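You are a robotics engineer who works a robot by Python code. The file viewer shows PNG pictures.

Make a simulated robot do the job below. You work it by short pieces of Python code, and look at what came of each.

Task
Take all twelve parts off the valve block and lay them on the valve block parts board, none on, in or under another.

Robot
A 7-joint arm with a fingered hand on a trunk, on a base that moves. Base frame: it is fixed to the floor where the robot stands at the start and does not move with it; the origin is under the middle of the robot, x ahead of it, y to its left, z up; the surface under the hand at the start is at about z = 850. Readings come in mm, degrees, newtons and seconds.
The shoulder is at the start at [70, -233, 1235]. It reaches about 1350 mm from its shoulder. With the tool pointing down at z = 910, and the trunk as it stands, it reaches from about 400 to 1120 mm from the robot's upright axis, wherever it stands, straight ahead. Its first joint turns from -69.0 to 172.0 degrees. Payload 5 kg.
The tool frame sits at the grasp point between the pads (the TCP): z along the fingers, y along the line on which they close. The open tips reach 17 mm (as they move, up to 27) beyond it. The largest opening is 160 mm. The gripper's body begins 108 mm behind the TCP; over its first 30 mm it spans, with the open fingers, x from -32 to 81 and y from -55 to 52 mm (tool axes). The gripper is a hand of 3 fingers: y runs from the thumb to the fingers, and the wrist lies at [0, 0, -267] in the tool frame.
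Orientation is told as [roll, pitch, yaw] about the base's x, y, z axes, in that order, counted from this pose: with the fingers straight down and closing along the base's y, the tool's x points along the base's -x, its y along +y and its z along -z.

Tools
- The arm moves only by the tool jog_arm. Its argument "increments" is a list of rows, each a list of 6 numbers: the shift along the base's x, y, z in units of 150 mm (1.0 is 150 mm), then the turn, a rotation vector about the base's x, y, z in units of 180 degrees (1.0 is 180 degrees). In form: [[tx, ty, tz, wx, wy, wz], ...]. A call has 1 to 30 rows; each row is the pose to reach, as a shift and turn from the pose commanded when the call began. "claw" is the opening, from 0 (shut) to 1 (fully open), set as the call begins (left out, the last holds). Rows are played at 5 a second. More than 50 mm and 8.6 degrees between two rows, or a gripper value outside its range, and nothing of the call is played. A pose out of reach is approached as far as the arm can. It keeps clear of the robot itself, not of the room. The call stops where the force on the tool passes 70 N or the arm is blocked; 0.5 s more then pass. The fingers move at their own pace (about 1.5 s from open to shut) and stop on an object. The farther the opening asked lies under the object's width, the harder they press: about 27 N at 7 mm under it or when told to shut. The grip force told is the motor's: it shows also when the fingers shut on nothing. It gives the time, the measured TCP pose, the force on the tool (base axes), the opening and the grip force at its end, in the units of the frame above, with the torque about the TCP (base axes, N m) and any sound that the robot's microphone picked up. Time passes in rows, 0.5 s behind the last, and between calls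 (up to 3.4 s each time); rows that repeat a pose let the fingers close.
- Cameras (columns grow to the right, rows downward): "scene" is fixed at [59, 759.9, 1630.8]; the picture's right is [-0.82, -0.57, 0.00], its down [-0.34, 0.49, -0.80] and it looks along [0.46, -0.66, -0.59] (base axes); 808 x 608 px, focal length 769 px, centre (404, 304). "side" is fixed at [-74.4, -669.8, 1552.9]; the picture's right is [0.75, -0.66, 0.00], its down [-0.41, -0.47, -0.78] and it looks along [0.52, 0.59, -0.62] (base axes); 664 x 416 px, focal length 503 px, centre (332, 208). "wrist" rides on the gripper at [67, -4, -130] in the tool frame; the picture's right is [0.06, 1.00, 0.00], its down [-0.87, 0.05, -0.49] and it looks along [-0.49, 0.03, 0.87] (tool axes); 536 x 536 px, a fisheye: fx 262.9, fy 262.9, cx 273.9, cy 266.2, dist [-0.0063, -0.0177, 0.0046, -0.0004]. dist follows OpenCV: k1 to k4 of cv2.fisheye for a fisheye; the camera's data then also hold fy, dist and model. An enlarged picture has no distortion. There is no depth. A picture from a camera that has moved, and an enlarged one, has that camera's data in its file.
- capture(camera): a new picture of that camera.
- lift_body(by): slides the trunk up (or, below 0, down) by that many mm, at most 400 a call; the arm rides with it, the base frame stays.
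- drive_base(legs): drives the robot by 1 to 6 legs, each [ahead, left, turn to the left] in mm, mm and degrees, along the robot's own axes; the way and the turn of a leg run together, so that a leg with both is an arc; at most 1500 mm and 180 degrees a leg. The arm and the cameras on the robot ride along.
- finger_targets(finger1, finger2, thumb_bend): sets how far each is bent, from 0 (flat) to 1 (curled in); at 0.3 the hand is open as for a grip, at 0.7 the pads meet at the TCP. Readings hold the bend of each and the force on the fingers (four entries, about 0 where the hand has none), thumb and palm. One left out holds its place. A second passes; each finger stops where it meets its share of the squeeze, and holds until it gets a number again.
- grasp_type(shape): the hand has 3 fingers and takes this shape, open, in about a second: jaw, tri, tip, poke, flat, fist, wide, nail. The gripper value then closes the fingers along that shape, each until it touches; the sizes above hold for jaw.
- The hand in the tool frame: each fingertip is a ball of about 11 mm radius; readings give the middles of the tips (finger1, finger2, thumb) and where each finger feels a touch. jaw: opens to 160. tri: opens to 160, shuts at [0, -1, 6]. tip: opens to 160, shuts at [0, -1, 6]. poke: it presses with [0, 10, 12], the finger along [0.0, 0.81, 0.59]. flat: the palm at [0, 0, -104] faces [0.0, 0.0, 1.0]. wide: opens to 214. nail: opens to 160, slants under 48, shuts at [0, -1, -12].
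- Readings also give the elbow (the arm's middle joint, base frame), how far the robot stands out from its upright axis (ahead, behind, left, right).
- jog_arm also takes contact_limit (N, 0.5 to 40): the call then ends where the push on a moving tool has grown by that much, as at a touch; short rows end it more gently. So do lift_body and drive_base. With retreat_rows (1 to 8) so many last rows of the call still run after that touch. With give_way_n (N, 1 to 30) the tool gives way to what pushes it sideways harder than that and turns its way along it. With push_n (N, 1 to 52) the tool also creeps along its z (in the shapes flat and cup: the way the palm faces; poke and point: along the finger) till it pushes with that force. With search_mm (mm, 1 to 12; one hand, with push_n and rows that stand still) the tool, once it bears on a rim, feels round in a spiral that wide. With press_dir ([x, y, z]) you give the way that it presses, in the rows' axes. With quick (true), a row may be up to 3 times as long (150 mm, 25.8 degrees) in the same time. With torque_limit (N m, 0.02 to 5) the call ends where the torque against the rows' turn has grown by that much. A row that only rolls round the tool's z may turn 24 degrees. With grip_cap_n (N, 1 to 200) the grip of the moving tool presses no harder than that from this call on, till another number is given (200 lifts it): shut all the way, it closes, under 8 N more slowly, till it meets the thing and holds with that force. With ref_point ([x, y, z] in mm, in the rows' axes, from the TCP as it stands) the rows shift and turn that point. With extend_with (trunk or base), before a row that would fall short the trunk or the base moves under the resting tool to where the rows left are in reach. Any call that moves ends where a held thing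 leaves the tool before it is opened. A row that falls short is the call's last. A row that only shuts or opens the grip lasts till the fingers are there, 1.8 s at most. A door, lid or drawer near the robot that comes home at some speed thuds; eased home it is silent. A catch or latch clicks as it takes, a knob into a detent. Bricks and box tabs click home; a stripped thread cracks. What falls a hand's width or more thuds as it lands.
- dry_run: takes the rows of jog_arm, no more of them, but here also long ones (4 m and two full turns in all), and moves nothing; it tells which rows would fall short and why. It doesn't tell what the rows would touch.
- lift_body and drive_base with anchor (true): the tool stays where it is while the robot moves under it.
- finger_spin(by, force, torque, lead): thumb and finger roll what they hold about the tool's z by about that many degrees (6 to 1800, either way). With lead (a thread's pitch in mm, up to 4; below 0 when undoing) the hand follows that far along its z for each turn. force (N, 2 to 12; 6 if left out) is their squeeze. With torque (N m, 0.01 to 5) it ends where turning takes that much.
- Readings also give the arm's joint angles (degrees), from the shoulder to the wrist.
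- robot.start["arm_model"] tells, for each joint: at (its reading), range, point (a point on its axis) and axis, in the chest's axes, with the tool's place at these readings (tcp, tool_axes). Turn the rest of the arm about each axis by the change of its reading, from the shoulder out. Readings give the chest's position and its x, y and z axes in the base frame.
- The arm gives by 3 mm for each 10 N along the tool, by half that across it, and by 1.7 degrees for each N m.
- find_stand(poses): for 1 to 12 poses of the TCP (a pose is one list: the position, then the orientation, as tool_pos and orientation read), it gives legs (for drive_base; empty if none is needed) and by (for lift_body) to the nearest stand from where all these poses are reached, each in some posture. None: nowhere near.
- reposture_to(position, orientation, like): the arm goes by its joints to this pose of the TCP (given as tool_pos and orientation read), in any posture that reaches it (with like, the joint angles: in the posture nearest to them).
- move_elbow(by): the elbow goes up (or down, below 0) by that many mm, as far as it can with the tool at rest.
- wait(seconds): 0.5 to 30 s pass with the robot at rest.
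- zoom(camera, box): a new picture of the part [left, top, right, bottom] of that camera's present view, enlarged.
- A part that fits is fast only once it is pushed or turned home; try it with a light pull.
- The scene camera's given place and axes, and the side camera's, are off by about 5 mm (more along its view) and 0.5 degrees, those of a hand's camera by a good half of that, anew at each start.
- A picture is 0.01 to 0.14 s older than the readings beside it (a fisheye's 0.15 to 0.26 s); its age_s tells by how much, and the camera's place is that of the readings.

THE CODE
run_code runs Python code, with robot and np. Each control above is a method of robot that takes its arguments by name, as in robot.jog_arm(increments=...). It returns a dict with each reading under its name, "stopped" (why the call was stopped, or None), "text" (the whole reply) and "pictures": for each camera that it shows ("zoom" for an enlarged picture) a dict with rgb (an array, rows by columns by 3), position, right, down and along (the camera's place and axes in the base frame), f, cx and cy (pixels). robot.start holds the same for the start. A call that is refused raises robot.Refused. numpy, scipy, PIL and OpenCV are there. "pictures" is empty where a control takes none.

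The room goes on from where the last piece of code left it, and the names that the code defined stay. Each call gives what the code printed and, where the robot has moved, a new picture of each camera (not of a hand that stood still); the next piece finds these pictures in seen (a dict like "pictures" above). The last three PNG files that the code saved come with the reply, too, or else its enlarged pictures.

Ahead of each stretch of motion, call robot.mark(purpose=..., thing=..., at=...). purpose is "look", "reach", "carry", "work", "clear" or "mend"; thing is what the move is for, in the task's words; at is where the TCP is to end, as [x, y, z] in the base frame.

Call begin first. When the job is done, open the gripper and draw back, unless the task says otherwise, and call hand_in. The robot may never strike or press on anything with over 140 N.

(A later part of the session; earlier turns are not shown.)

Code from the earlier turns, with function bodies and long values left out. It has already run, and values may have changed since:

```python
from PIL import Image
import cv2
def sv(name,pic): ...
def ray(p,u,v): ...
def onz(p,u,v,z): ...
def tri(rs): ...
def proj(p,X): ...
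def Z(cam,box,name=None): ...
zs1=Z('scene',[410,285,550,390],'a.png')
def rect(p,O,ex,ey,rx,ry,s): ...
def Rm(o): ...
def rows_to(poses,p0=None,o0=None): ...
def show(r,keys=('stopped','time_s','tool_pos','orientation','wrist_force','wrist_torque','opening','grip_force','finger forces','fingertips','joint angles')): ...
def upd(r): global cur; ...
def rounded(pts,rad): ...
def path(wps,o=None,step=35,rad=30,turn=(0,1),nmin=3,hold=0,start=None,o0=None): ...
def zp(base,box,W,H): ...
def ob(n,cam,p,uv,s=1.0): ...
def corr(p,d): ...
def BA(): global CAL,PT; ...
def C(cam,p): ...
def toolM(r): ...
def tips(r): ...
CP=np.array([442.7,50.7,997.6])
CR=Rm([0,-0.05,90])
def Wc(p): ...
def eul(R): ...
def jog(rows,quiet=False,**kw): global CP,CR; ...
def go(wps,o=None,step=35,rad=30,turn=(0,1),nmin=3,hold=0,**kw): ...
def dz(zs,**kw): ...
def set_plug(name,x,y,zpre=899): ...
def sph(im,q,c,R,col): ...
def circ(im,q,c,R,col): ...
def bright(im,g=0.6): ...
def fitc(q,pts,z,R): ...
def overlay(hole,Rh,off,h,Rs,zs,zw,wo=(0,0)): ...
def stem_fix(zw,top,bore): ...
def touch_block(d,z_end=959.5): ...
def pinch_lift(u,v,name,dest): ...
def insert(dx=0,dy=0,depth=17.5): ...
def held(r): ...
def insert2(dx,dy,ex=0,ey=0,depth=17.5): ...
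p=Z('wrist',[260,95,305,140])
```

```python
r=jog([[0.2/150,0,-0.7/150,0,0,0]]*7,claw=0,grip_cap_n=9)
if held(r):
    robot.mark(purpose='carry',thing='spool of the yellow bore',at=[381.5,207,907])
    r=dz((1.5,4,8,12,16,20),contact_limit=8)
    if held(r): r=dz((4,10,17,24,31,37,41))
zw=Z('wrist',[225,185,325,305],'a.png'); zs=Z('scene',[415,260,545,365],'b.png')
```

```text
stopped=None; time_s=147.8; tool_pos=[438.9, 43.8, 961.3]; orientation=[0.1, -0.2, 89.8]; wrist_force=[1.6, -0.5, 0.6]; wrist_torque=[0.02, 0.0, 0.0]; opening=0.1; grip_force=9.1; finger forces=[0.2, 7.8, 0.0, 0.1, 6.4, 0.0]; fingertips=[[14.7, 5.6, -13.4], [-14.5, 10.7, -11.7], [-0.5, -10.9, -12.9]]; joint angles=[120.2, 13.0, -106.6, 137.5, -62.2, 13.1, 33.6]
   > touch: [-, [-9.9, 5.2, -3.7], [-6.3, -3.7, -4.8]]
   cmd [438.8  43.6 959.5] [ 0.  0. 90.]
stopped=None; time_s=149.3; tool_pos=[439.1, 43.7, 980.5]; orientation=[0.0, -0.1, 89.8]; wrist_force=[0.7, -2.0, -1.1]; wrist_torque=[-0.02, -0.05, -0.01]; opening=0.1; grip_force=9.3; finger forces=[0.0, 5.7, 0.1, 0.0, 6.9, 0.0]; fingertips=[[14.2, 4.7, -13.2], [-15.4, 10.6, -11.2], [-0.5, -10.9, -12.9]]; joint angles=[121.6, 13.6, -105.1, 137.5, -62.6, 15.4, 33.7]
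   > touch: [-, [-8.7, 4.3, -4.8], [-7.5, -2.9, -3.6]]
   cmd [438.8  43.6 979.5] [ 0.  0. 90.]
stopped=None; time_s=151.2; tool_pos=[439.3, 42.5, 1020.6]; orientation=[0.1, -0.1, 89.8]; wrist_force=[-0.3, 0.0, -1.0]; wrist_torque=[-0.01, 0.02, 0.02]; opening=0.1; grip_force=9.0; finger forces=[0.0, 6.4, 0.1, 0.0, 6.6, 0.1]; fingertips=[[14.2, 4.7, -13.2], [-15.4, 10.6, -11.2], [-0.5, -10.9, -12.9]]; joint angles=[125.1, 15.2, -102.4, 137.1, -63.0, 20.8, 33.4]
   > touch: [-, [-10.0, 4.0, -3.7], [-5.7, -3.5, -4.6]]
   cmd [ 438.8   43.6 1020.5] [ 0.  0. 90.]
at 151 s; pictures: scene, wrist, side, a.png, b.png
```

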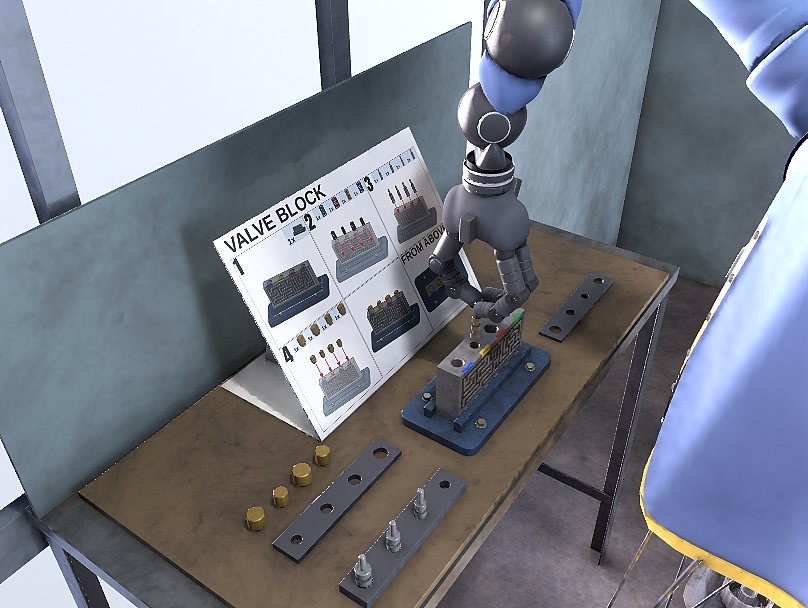

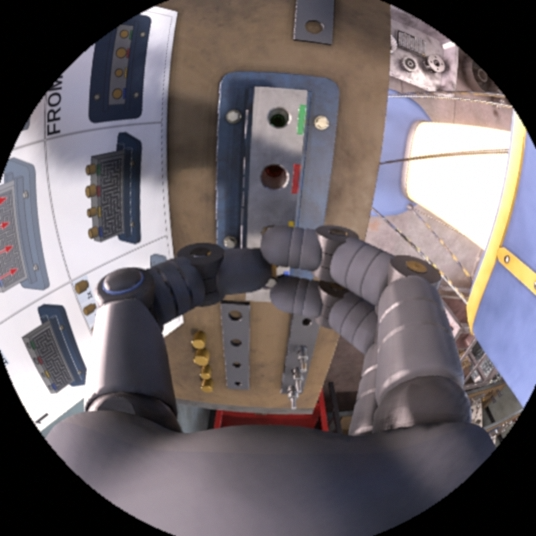

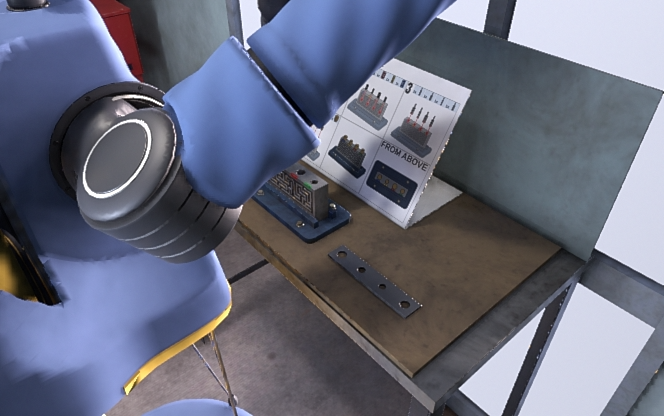

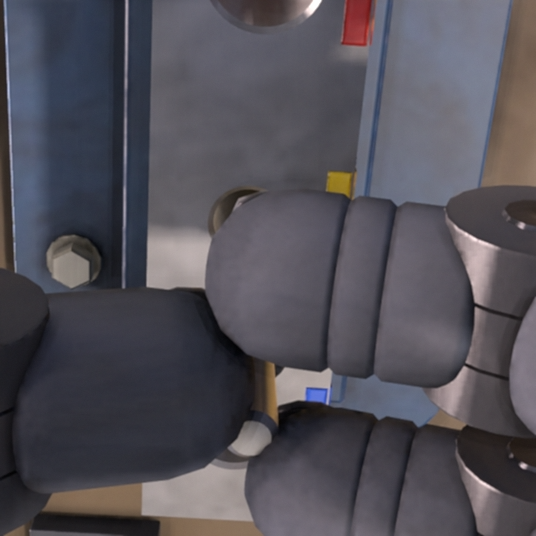

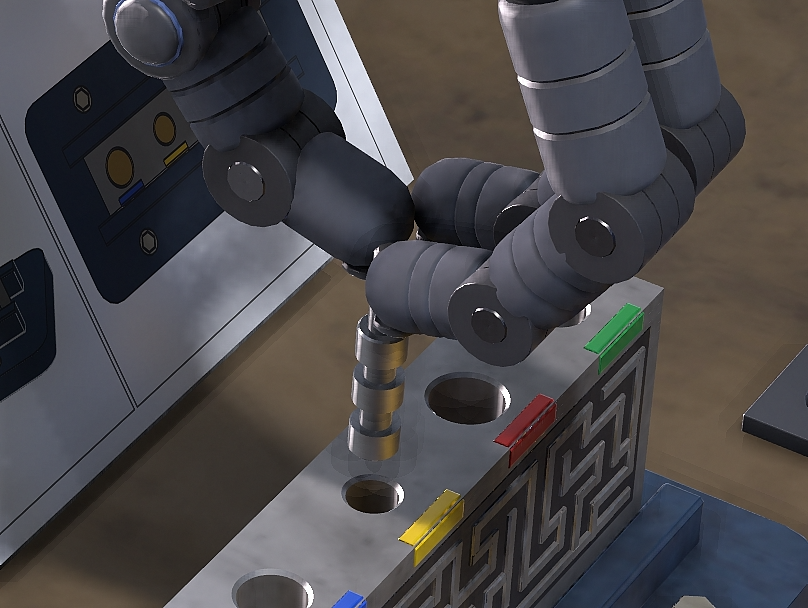

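```python
wp=[[430,110,1025],[381,208.0,985],[381,208.0,924]]
rows=path(wp,[0,0,90],step=26,rad=35,start=CP,o0=eul(CR)); d=robot.dry_run(increments=rows); print(d['text'])
if 'every row' in d['text']:
    r=jog(rows)
    zs=Z('scene',[420,458,470,503]); zw=Z('wrist',[250,215,295,260])
    overlay('B1',7,(0,0),3.5,5.9,zs,zw)
```

```text
every row is in reach
fingertips at the last pose, as now bent (base frame): [[376.0, 193.0, 938.0], [370.0, 223.0, 936.0], [392.0, 208.0, 938.0]]
stopped=None; time_s=154.1; tool_pos=[380.4, 208.9, 923.8]; orientation=[0.1, -0.1, 90.0]; wrist_force=[-0.3, 0.0, -1.5]; wrist_torque=[0.0, -0.01, 0.0]; opening=0.1; grip_force=9.1; finger forces=[0.1, 6.3, 0.0, 0.1, 6.6, 0.0]; fingertips=[[14.2, 4.7, -13.2], [-15.4, 10.6, -11.2], [-0.5, -10.9, -12.9]]; joint angles=[117.5, -7.4, -103.2, 127.1, -60.5, 11.9, 44.6]
   > touch: [-, [-9.3, 4.3, -4.5], [-6.6, -3.1, -5.3]]
   cmd [381. 208. 924.] [ 0.  0. 90.]
at 154 s; pictures: scene, wrist, side, a.png, b.png
```

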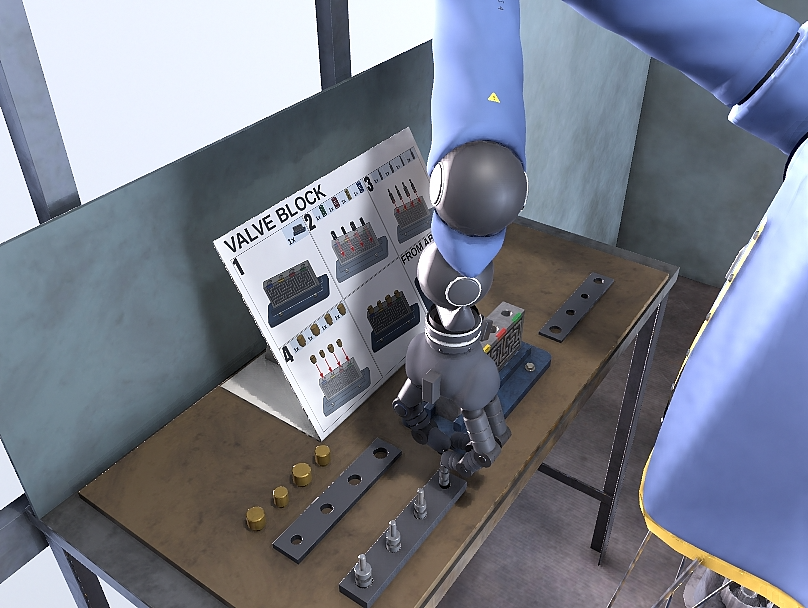

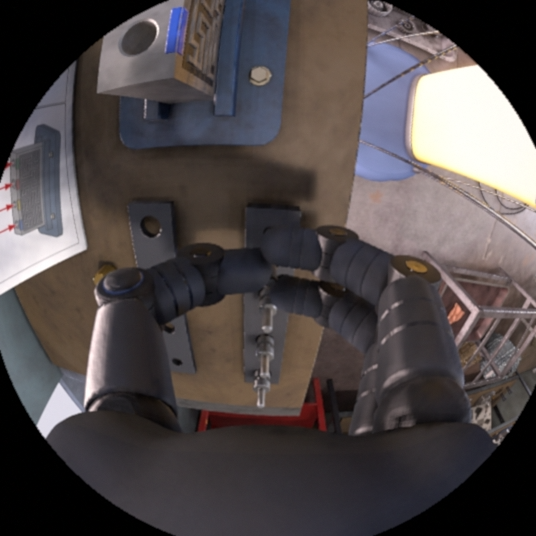

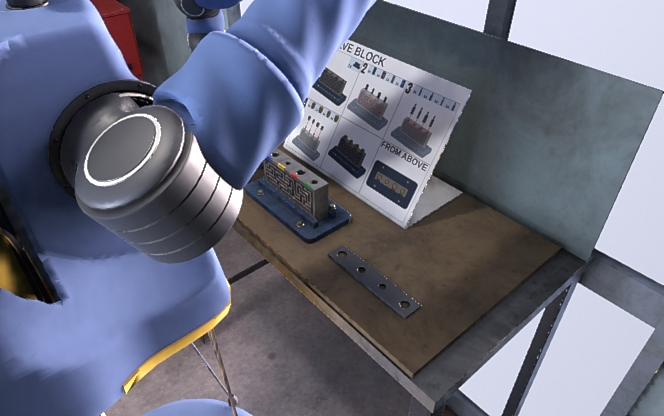

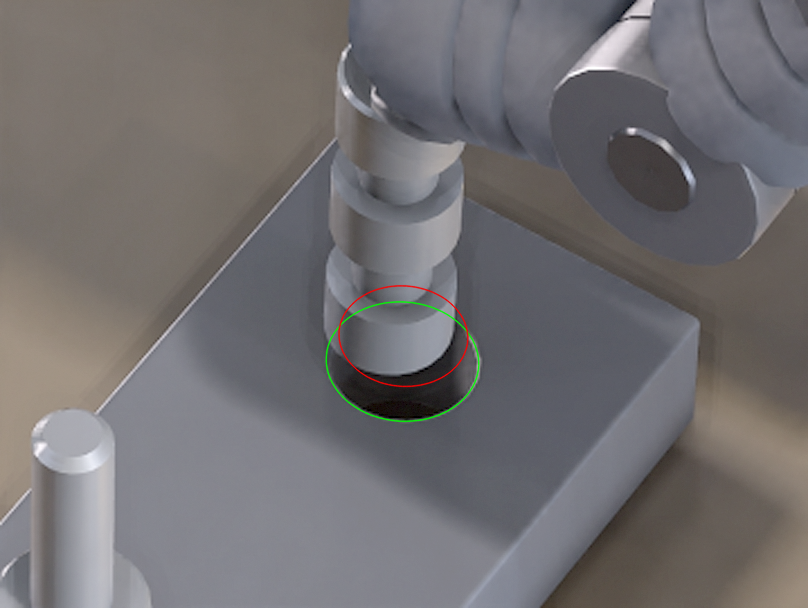

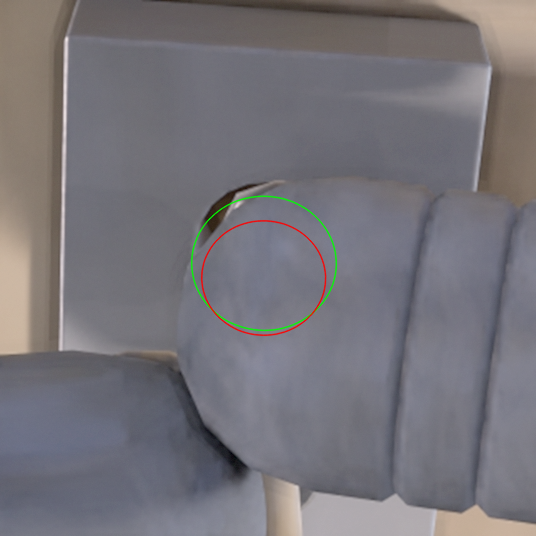

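```python
r=go([[CP[0]-1.6,CP[1]+0.3,CP[2]-2]],step=3,nmin=2)
zs=Z('scene',[420,458,470,503]); zw=Z('wrist',[250,215,295,260])
overlay('B1',7,(0,0),1.5,5.9,zs,zw)
```

```text
stopped=None; time_s=154.9; tool_pos=[379.3, 207.9, 921.9]; orientation=[0.0, 0.1, 89.9]; wrist_force=[0.5, 0.7, -0.3]; wrist_torque=[0.0, -0.04, 0.01]; opening=0.1; grip_force=8.9; finger forces=[0.0, 6.4, 0.0, 0.0, 6.7, 0.1]; fingertips=[[14.2, 4.7, -13.2], [-15.4, 10.6, -11.2], [-0.5, -10.9, -12.9]]; joint angles=[117.7, -7.7, -103.6, 127.2, -59.9, 11.6, 44.9]
   > touch: [-, [-8.9, 3.5, -3.9], [-5.9, -2.6, -4.9]]
   cmd [379.4 208.3 922. ] [ 0.  0. 90.]
at 155 s; pictures: scene, wrist, side, a.png, b.png
```

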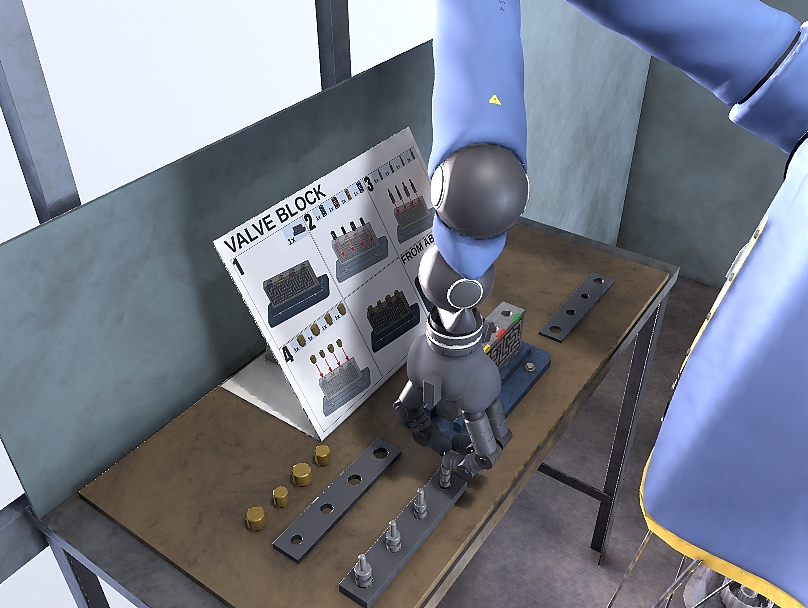

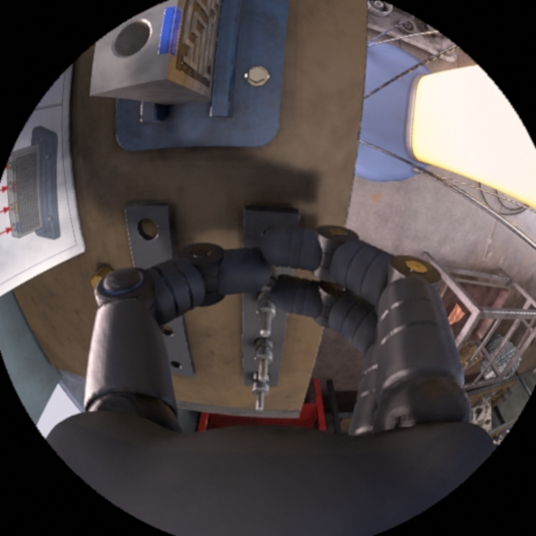

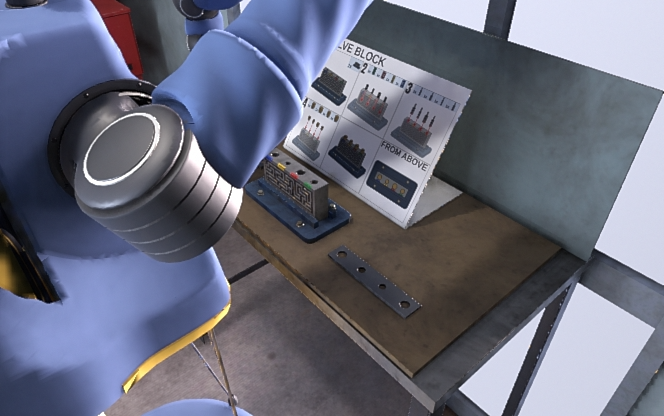

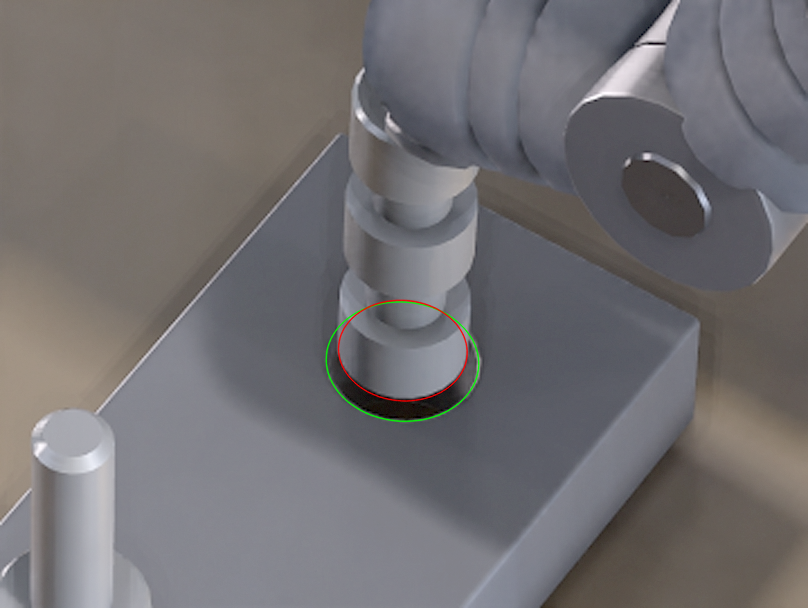

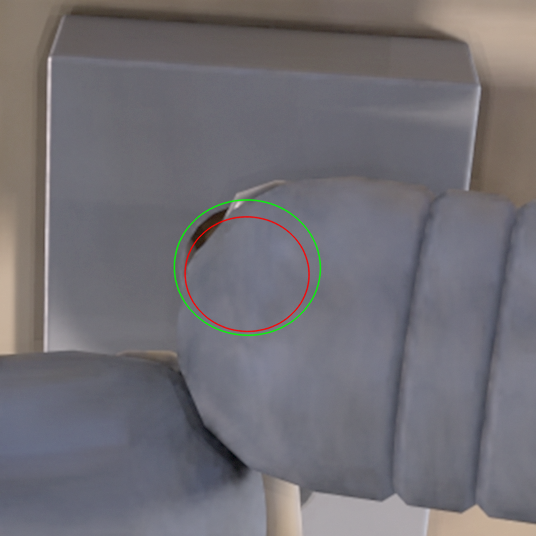

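```python
r=insert(0.3,0.2)
zs=Z('scene',[405,430,485,500],'a.png')
# has the block shifted at all against its bolts since the start?
p=Z('wrist',[90,0,300,160],'b.png')
```

```text
stopped=stopped in row 7: the force on the tool changed by as much as was asked; the commanded pose now lies on the row's line, as far along as the tool got; time_s=156.9; tool_pos=[380.3, 209.7, 906.9]; orientation=[0.1, -0.1, 89.8]; wrist_force=[-0.5, 0.7, 0.6]; wrist_torque=[-0.01, 0.01, 0.05]; opening=0.1; grip_force=9.2; finger forces=[0.0, 6.6, 0.0, 0.1, 6.8, 0.0]; fingertips=[[14.2, 4.7, -13.2], [-15.4, 10.6, -11.2], [-0.5, -10.9, -12.9]]; joint angles=[116.4, -8.3, -104.8, 126.8, -59.7, 10.1, 44.6]
   > touch: [-, [-8.7, 2.2, -5.5], [-6.0, -3.3, -6.3]]
   cmd [379.7 208.5 906.9] [ 0.  0. 90.]
at 157 s; pictures: scene, wrist, side, a.png, b.png
```

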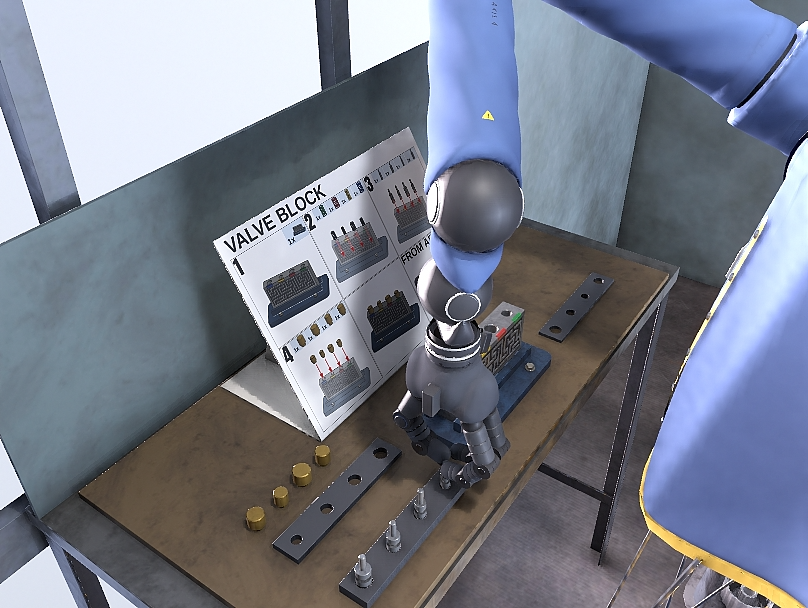

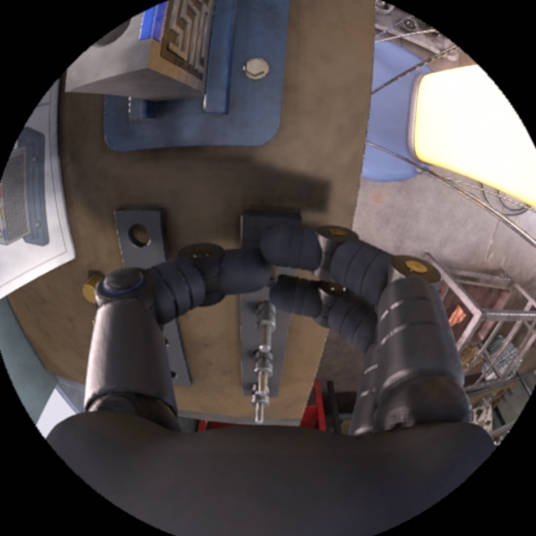

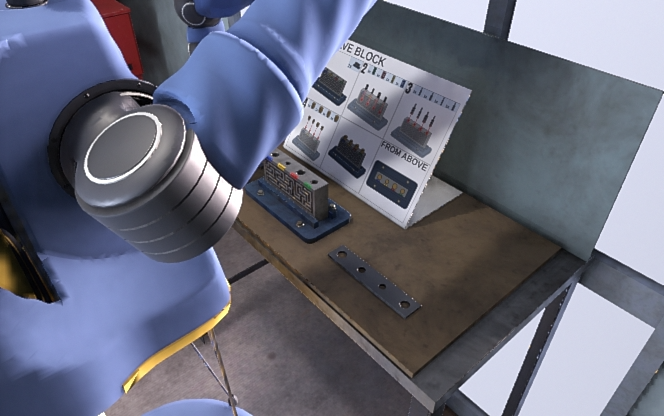

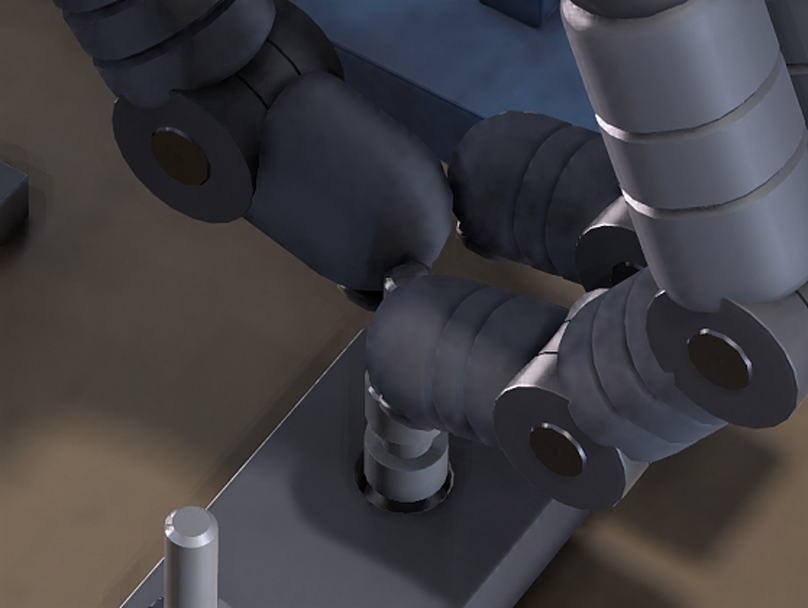

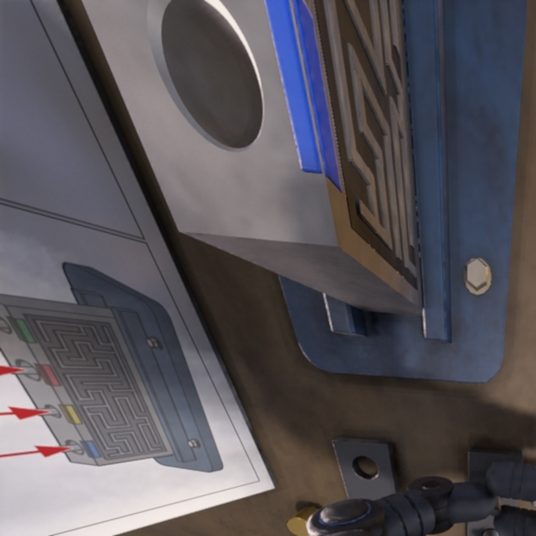

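```python
robot.mark(purpose='clear',thing='spool of the yellow bore',at=[380,208,950])
r=dz([0]*2,claw=12/160,quiet=True)
robot.mark(purpose='reach',thing='valve block',at=[439.5,85,945])
r=go([[CP[0],CP[1],965],[425,160,1005],[439.5,140,1008]],o=[0,0,90],step=30,rad=25)
r=upd(robot.grasp_type(shape='jaw')); show(r)
p=Z('wrist',[245,95,315,215]); Image.fromarray(bright(p['rgb'],0.5)).save('a.png')
zs2=Z('scene',[410,285,550,390],'b.png'); zs3=Z('scene',[395,350,515,460],'c.png')
```

```text
stopped=None; time_s=161.0; tool_pos=[439.9, 141.2, 1009.6]; orientation=[0.1, -0.2, 89.8]; wrist_force=[-0.5, 0.2, -0.1]; wrist_torque=[-0.02, -0.02, 0.01]; opening=11.3; grip_force=0.0; finger forces=[0.0, 0.0, 0.1, 0.1, 0.0, 0.1]; fingertips=[[14.7, 15.8, -12.6], [-15.3, 16.8, -12.4], [-0.3, -17.5, -12.8]]; joint angles=[123.3, 4.6, -101.5, 129.0, -62.0, 20.2, 36.2]
   cmd [ 439.5  140.  1008. ] [ 0.  0. 90.]
stopped=None; time_s=161.9; tool_pos=[439.9, 140.7, 1009.7]; orientation=[0.0, -0.1, 89.8]; wrist_force=[-0.2, 0.9, 0.6]; wrist_torque=[0.03, -0.01, -0.01]; opening=157.5; grip_force=0.0; finger forces=[0.0, 0.1, 0.0, 0.0, 0.0, 0.0]; fingertips=[[14.3, 84.7, 8.2], [-15.2, 84.2, 8.5], [0.1, -89.7, 6.1]]; joint angles=[123.3, 4.6, -101.5, 129.0, -62.1, 20.2, 36.3]
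at 162 s; pictures: scene, wrist, side, a.png, b.png, c.png
```

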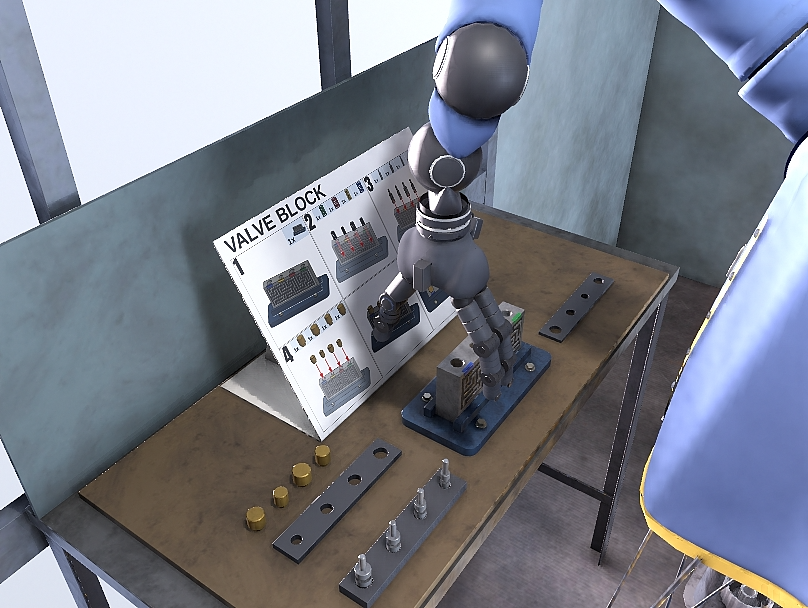

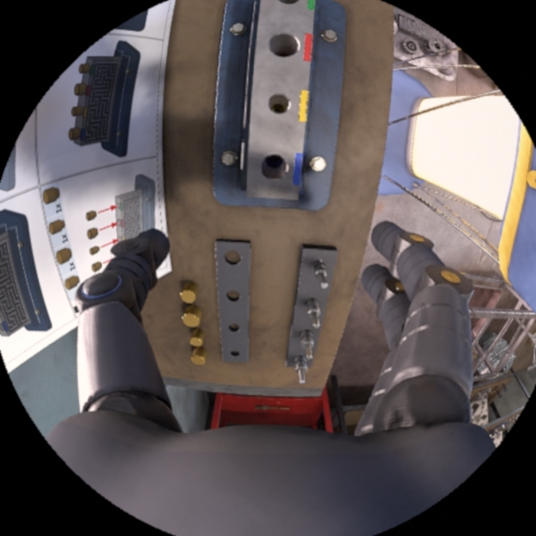

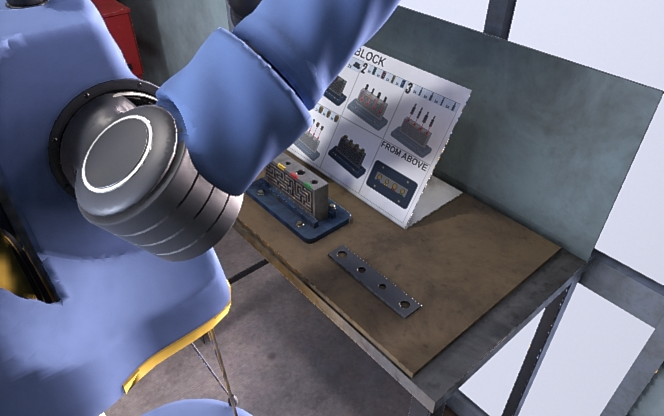

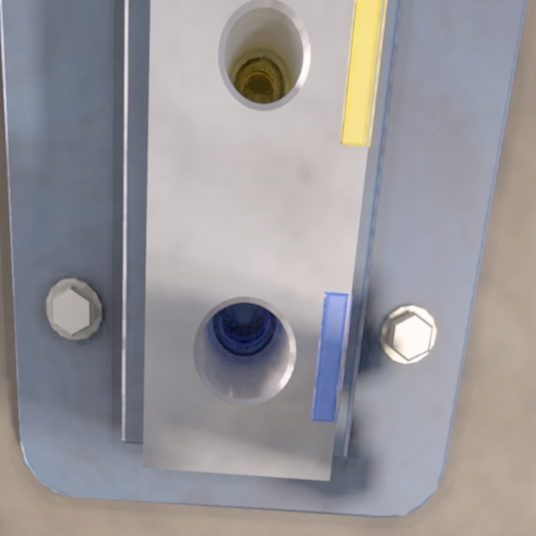

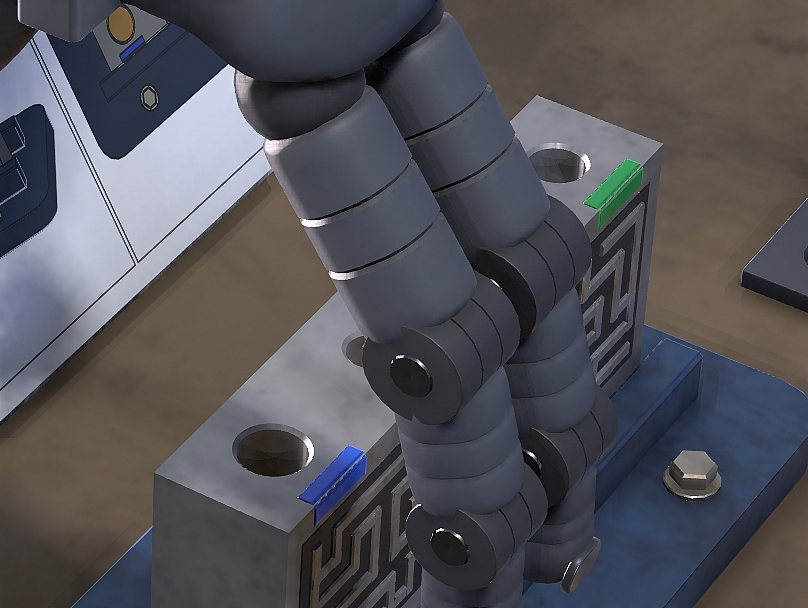

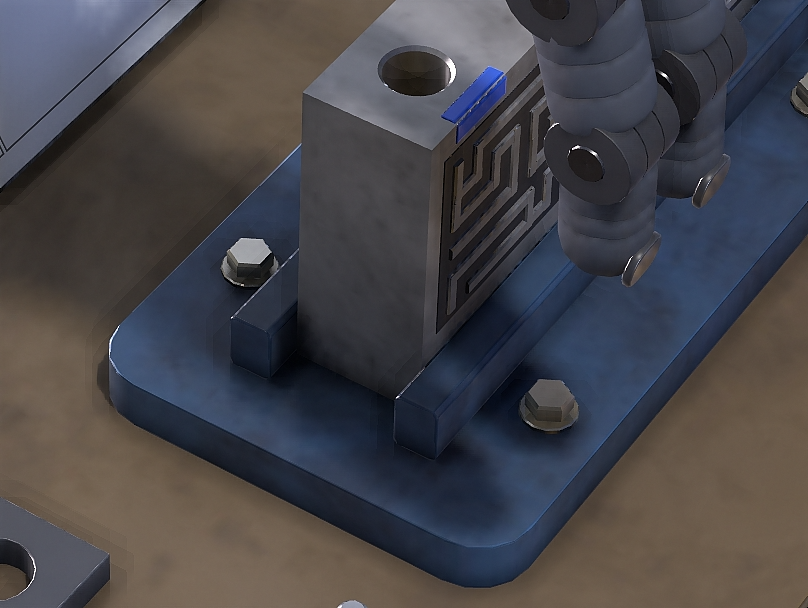

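```python
r=go([[439.5,88,1003],[439.5,85,945]],o=[0,0,90.5],step=18,rad=30,claw=70/160)
r=dz([0]*4,claw=0,grip_cap_n=40)
ref=Z('side',[270,160,360,245]); refs=Z('scene',[395,350,515,460])
robot.mark(purpose='work',thing='valve block',at=[439.5,85,955])
r=dz((1.5,3,4.5,6,7.5,9,10.5,12),contact_limit=22)
now=Z('side',[270,160,360,245]); nows=Z('scene',[395,350,515,460],'a.png')
dif=np.abs(nows['rgb'].astype(int)-refs['rgb'].astype(int)).max(2); Image.fromarray(np.clip(dif*4,0,255).astype(np.uint8)).save('b.png')
```

```text
stopped=None; time_s=164.0; tool_pos=[440.1, 86.1, 943.9]; orientation=[0.0, -0.2, 90.4]; wrist_force=[0.1, 0.2, -0.2]; wrist_torque=[-0.04, -0.05, -0.01]; opening=68.3; grip_force=0.0; finger forces=[0.0, 0.0, 0.1, 0.0, 0.1, 0.0]; fingertips=[[15.3, 43.7, 6.1], [-15.0, 43.5, 6.3], [-0.2, -47.6, 5.2]]; joint angles=[118.3, 7.9, -106.8, 134.1, -61.6, 11.6, 34.6]
   cmd [439.5  85.  945. ] [ 0.   0.  90.5]
stopped=None; time_s=166.5; tool_pos=[440.6, 85.9, 943.6]; orientation=[0.1, -0.2, 90.3]; wrist_force=[1.6, 0.9, 0.8]; wrist_torque=[0.0, 0.06, 0.0]; opening=31.0; grip_force=26.7; finger forces=[12.4, 11.7, 0.1, 0.0, 24.9, 0.0]; fingertips=[[15.2, 26.3, 5.7], [-14.6, 26.0, 5.5], [-0.3, -27.8, 3.0]]; joint angles=[118.3, 8.0, -106.8, 134.1, -61.6, 11.6, 34.6]
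   > touch: [[15.1, 18.2, 5.3], [-15.3, 18.8, 6.0], [0.4, -18.1, 4.9]]
   cmd [439.5  85.  945. ] [ 0.   0.  90.5]
stopped=stopped in row 8: the force on the tool changed by as much as was asked; the commanded pose now lies on the row's line, as far along as the tool got; time_s=168.6; tool_pos=[439.8, 85.6, 947.6]; orientation=[0.0, -0.3, 90.3]; wrist_force=[2.0, 2.6, -2.3]; wrist_torque=[0.0, -0.01, 0.01]; opening=29.1; grip_force=26.8; finger forces=[13.3, 12.2, 0.0, 0.0, 26.7, 0.0]; fingertips=[[15.2, 26.3, 5.7], [-15.4, 25.8, 5.9], [0.3, -27.0, 5.4]]; joint angles=[118.4, 8.2, -106.4, 134.3, -61.9, 11.8, 34.7]
   > touch: [[15.0, 17.8, 6.0], [-15.2, 17.3, 6.7], [0.0, -17.8, 5.6]]
   cmd [439.5  85.  947.6] [ 0.   0.  90.5]
at 169 s; pictures: scene, wrist, side, a.png, b.png
```

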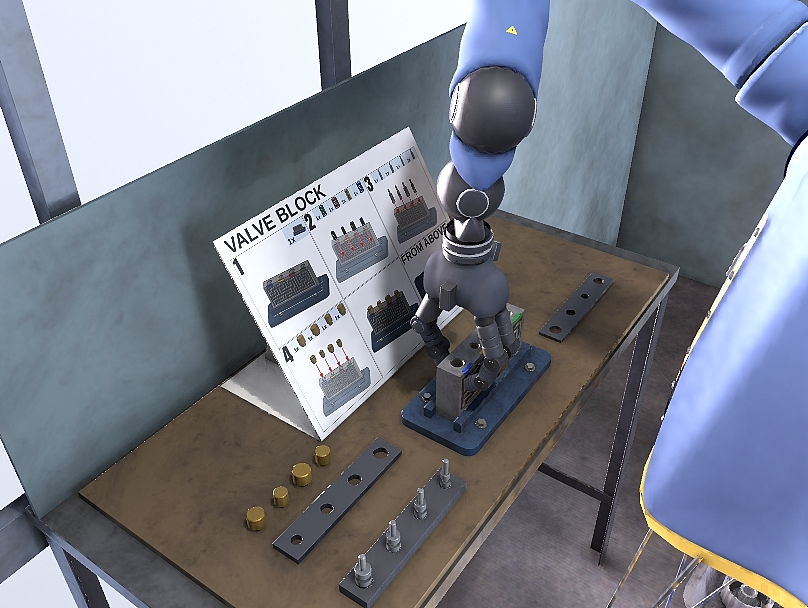

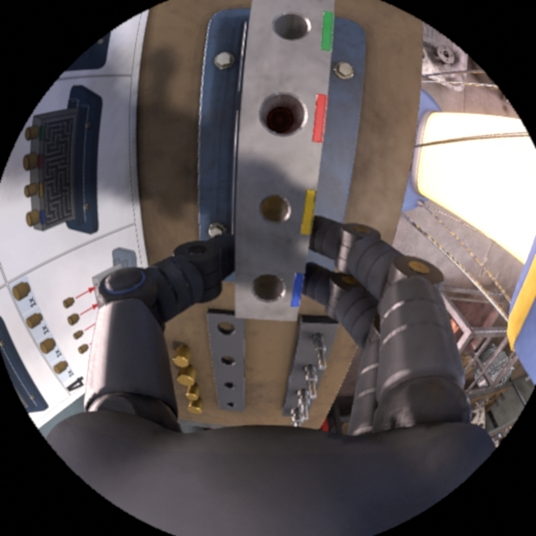

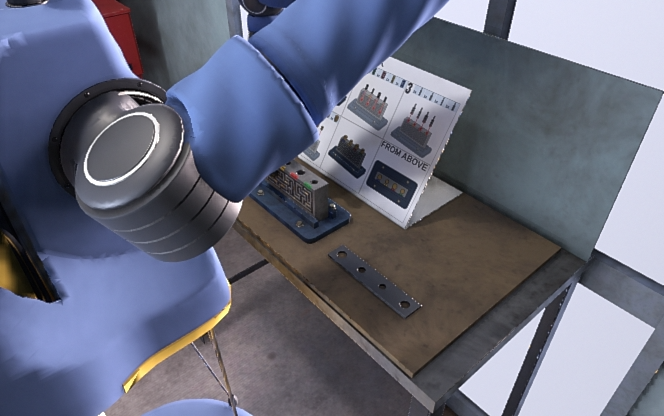

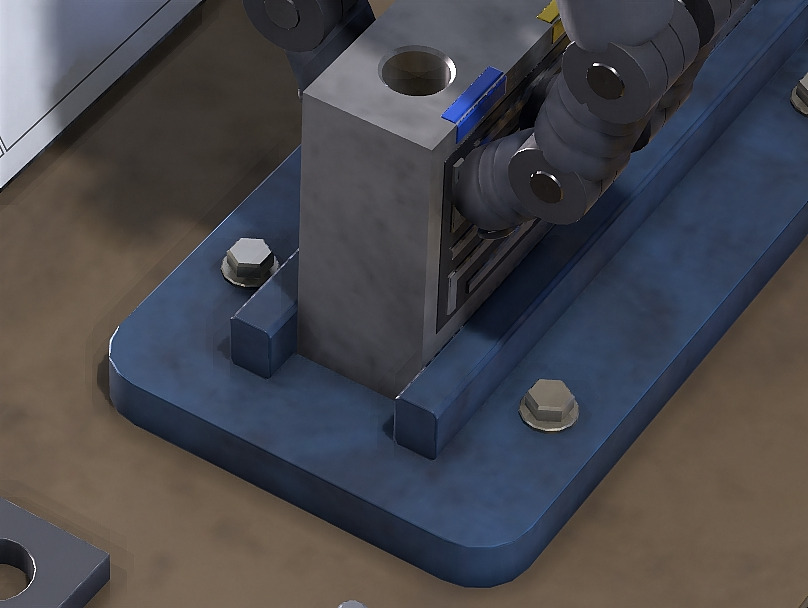

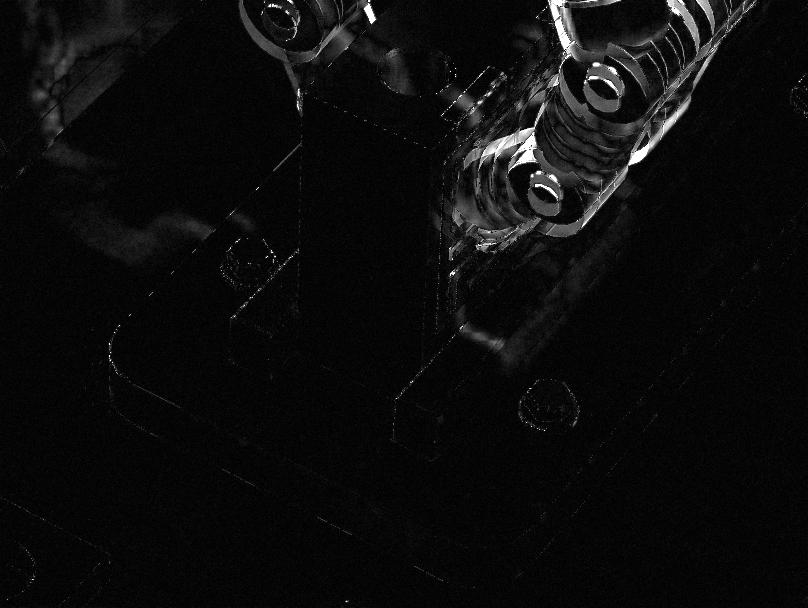

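```python
def shift(a,b,box):
    A=cv2.cvtColor(a[box[1]:box[3],box[0]:box[2]],cv2.COLOR_RGB2GRAY).astype(np.float32); B=cv2.cvtColor(b[box[1]:box[3],box[0]:box[2]],cv2.COLOR_RGB2GRAY).astype(np.float32)
    W=np.eye(2,3,dtype=np.float32); _,W=cv2.findTransformECC(A,B,W,cv2.MOTION_TRANSLATION,(3,200,1e-7),None,3); return np.round(W[:,2],3).tolist()
for n,bx in {'block':(280,60,400,130),'bolt':(500,365,600,445),'rail':(215,290,295,390),'rack':(0,490,130,600)}.items(): print(n,shift(refs['rgb'],nows['rgb'],bx),shift(zs3['rgb'],nows['rgb'],bx))
zs4=Z('scene',[410,285,550,390])
for n,bx in {'bolt':(650,430,740,510),'rackC':(735,200,808,320),'blockL':(130,440,200,600)}.items(): print('since start',n,shift(zs1['rgb'],zs2['rgb'],bx),shift(zs1['rgb'],zs4['rgb'],bx))
print('since start block R',shift(zs1['rgb'],zs2['rgb'],(600,120,680,240)))
p=Z('wrist',[255,85,315,145]); Image.fromarray(bright(p['rgb'],0.45)).save('a.png'); zred=p
```

```text
block [0.18299999833106995, -0.013000000268220901] [4.302000045776367, 2.0480000972747803]
bolt [0.10400000214576721, -0.023000000044703484] [0.04800000041723251, 0.07000000029802322]
rail [0.07800000160932541, 0.004000000189989805] [0.382999986410141, -0.20399999618530273]
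rack [0.03200000151991844, -0.004000000189989805] [0.050999999046325684, -0.02500000037252903]
since start bolt [0.11400000005960464, 0.004000000189989805] [0.1860000044107437, -0.027000000700354576]
since start rackC [0.07599999755620956, -0.05900000035762787] [0.10700000077486038, -0.050999999046325684]
since start blockL [0.35499998927116394, -0.0020000000949949026] [0.7149999737739563, 0.30300000309944153]
since start block R [0.041999999433755875, 0.1379999965429306]
at 169 s; pictures: a.png
```

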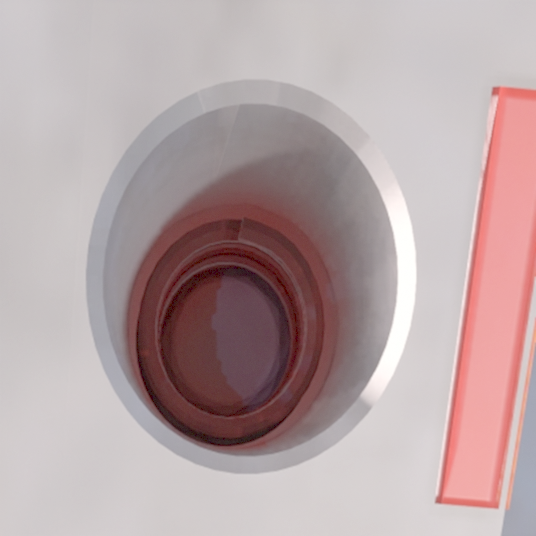

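```python
refs=Z('scene',[395,350,515,460])
base=CP.copy()
for k in range(3):
    r=jog([[0,1.0/150,1.0/150,0,0,0],[0,2/150,2/150,0,0,0]])
    nows=Z('scene',[395,350,515,460],'a.png')
    print({n:shift(refs['rgb'],nows['rgb'],bx) for n,bx in {'block':(290,200,330,380),'bolt':(500,365,600,445),'rack':(0,490,130,600)}.items()})
    if np.linalg.norm(r['wrist_force'])>26: break
dif=np.abs(nows['rgb'].astype(int)-refs['rgb'].astype(int)).max(2); Image.fromarray(np.clip(dif*4,0,255).astype(np.uint8)).save('b.png')
```

```text
stopped=None; time_s=169.2; tool_pos=[439.8, 85.9, 947.9]; orientation=[0.0, -0.2, 90.3]; wrist_force=[2.1, -3.5, -6.8]; wrist_torque=[-0.04, -0.01, 0.02]; opening=29.1; grip_force=27.3; finger forces=[12.8, 11.8, 0.1, 0.1, 26.8, 0.0]; fingertips=[[15.2, 26.3, 5.7], [-15.4, 25.8, 5.9], [0.3, -27.0, 5.4]]; joint angles=[118.5, 8.0, -106.3, 134.2, -62.0, 12.0, 34.7]
   > touch: [[15.2, 19.3, 5.9], [-15.0, 16.6, 6.6], [-0.1, -18.1, 5.1]]
   cmd [439.5  87.  949.6] [ 0.   0.  90.5]
{'block': [-0.027000000700354576, -0.004999999888241291], 'bolt': [0.023000000044703484, 0.004000000189989805], 'rack': [0.006000000052154064, 0.007000000216066837]}
stopped=None; time_s=169.8; tool_pos=[439.2, 86.4, 946.9]; orientation=[0.1, 0.0, 90.3]; wrist_force=[-0.9, -10.5, -8.2]; wrist_torque=[-0.06, 0.0, 0.05]; opening=29.0; grip_force=26.6; finger forces=[13.1, 12.7, 0.0, 0.0, 24.9, 0.0]; fingertips=[[14.4, 26.3, 7.0], [-15.4, 25.8, 5.9], [0.3, -27.0, 5.4]]; joint angles=[118.5, 7.8, -106.3, 134.0, -62.1, 12.2, 34.7]
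   > touch: [[14.7, 17.9, 7.3], [-15.4, 17.8, 5.7], [-0.7, -17.3, 5.0]]
   cmd [439.5  89.  951.6] [ 0.   0.  90.5]
{'block': [-0.03200000151991844, 0.019999999552965164], 'bolt': [-0.0010000000474974513, 0.009999999776482582], 'rack': [-0.003000000026077032, 0.010999999940395355]}
stopped=None; time_s=170.6; tool_pos=[440.0, 87.6, 948.7]; orientation=[0.1, 0.0, 90.5]; wrist_force=[0.9, -12.8, -12.0]; wrist_torque=[-0.09, 0.03, 0.03]; opening=29.1; grip_force=26.3; finger forces=[11.8, 11.8, 0.0, 0.0, 24.9, 0.1]; fingertips=[[14.4, 26.3, 7.0], [-15.4, 25.8, 5.9], [0.3, -27.0, 5.4]]; joint angles=[118.5, 7.6, -106.2, 133.8, -62.2, 12.3, 34.9]
   > touch: [[14.6, 17.5, 7.5], [-15.1, 18.5, 6.6], [0.0, -18.2, 5.1]]
   cmd [439.5  91.  953.6] [ 0.   0.  90.5]
{'block': [-2.5480000972747803, 3.7690000534057617], 'bolt': [-2.382999897003174, 3.9730000495910645], 'rack': [-0.5609999895095825, 0.7070000171661377]}
at 171 s; pictures: scene, wrist, side, a.png, b.png
```

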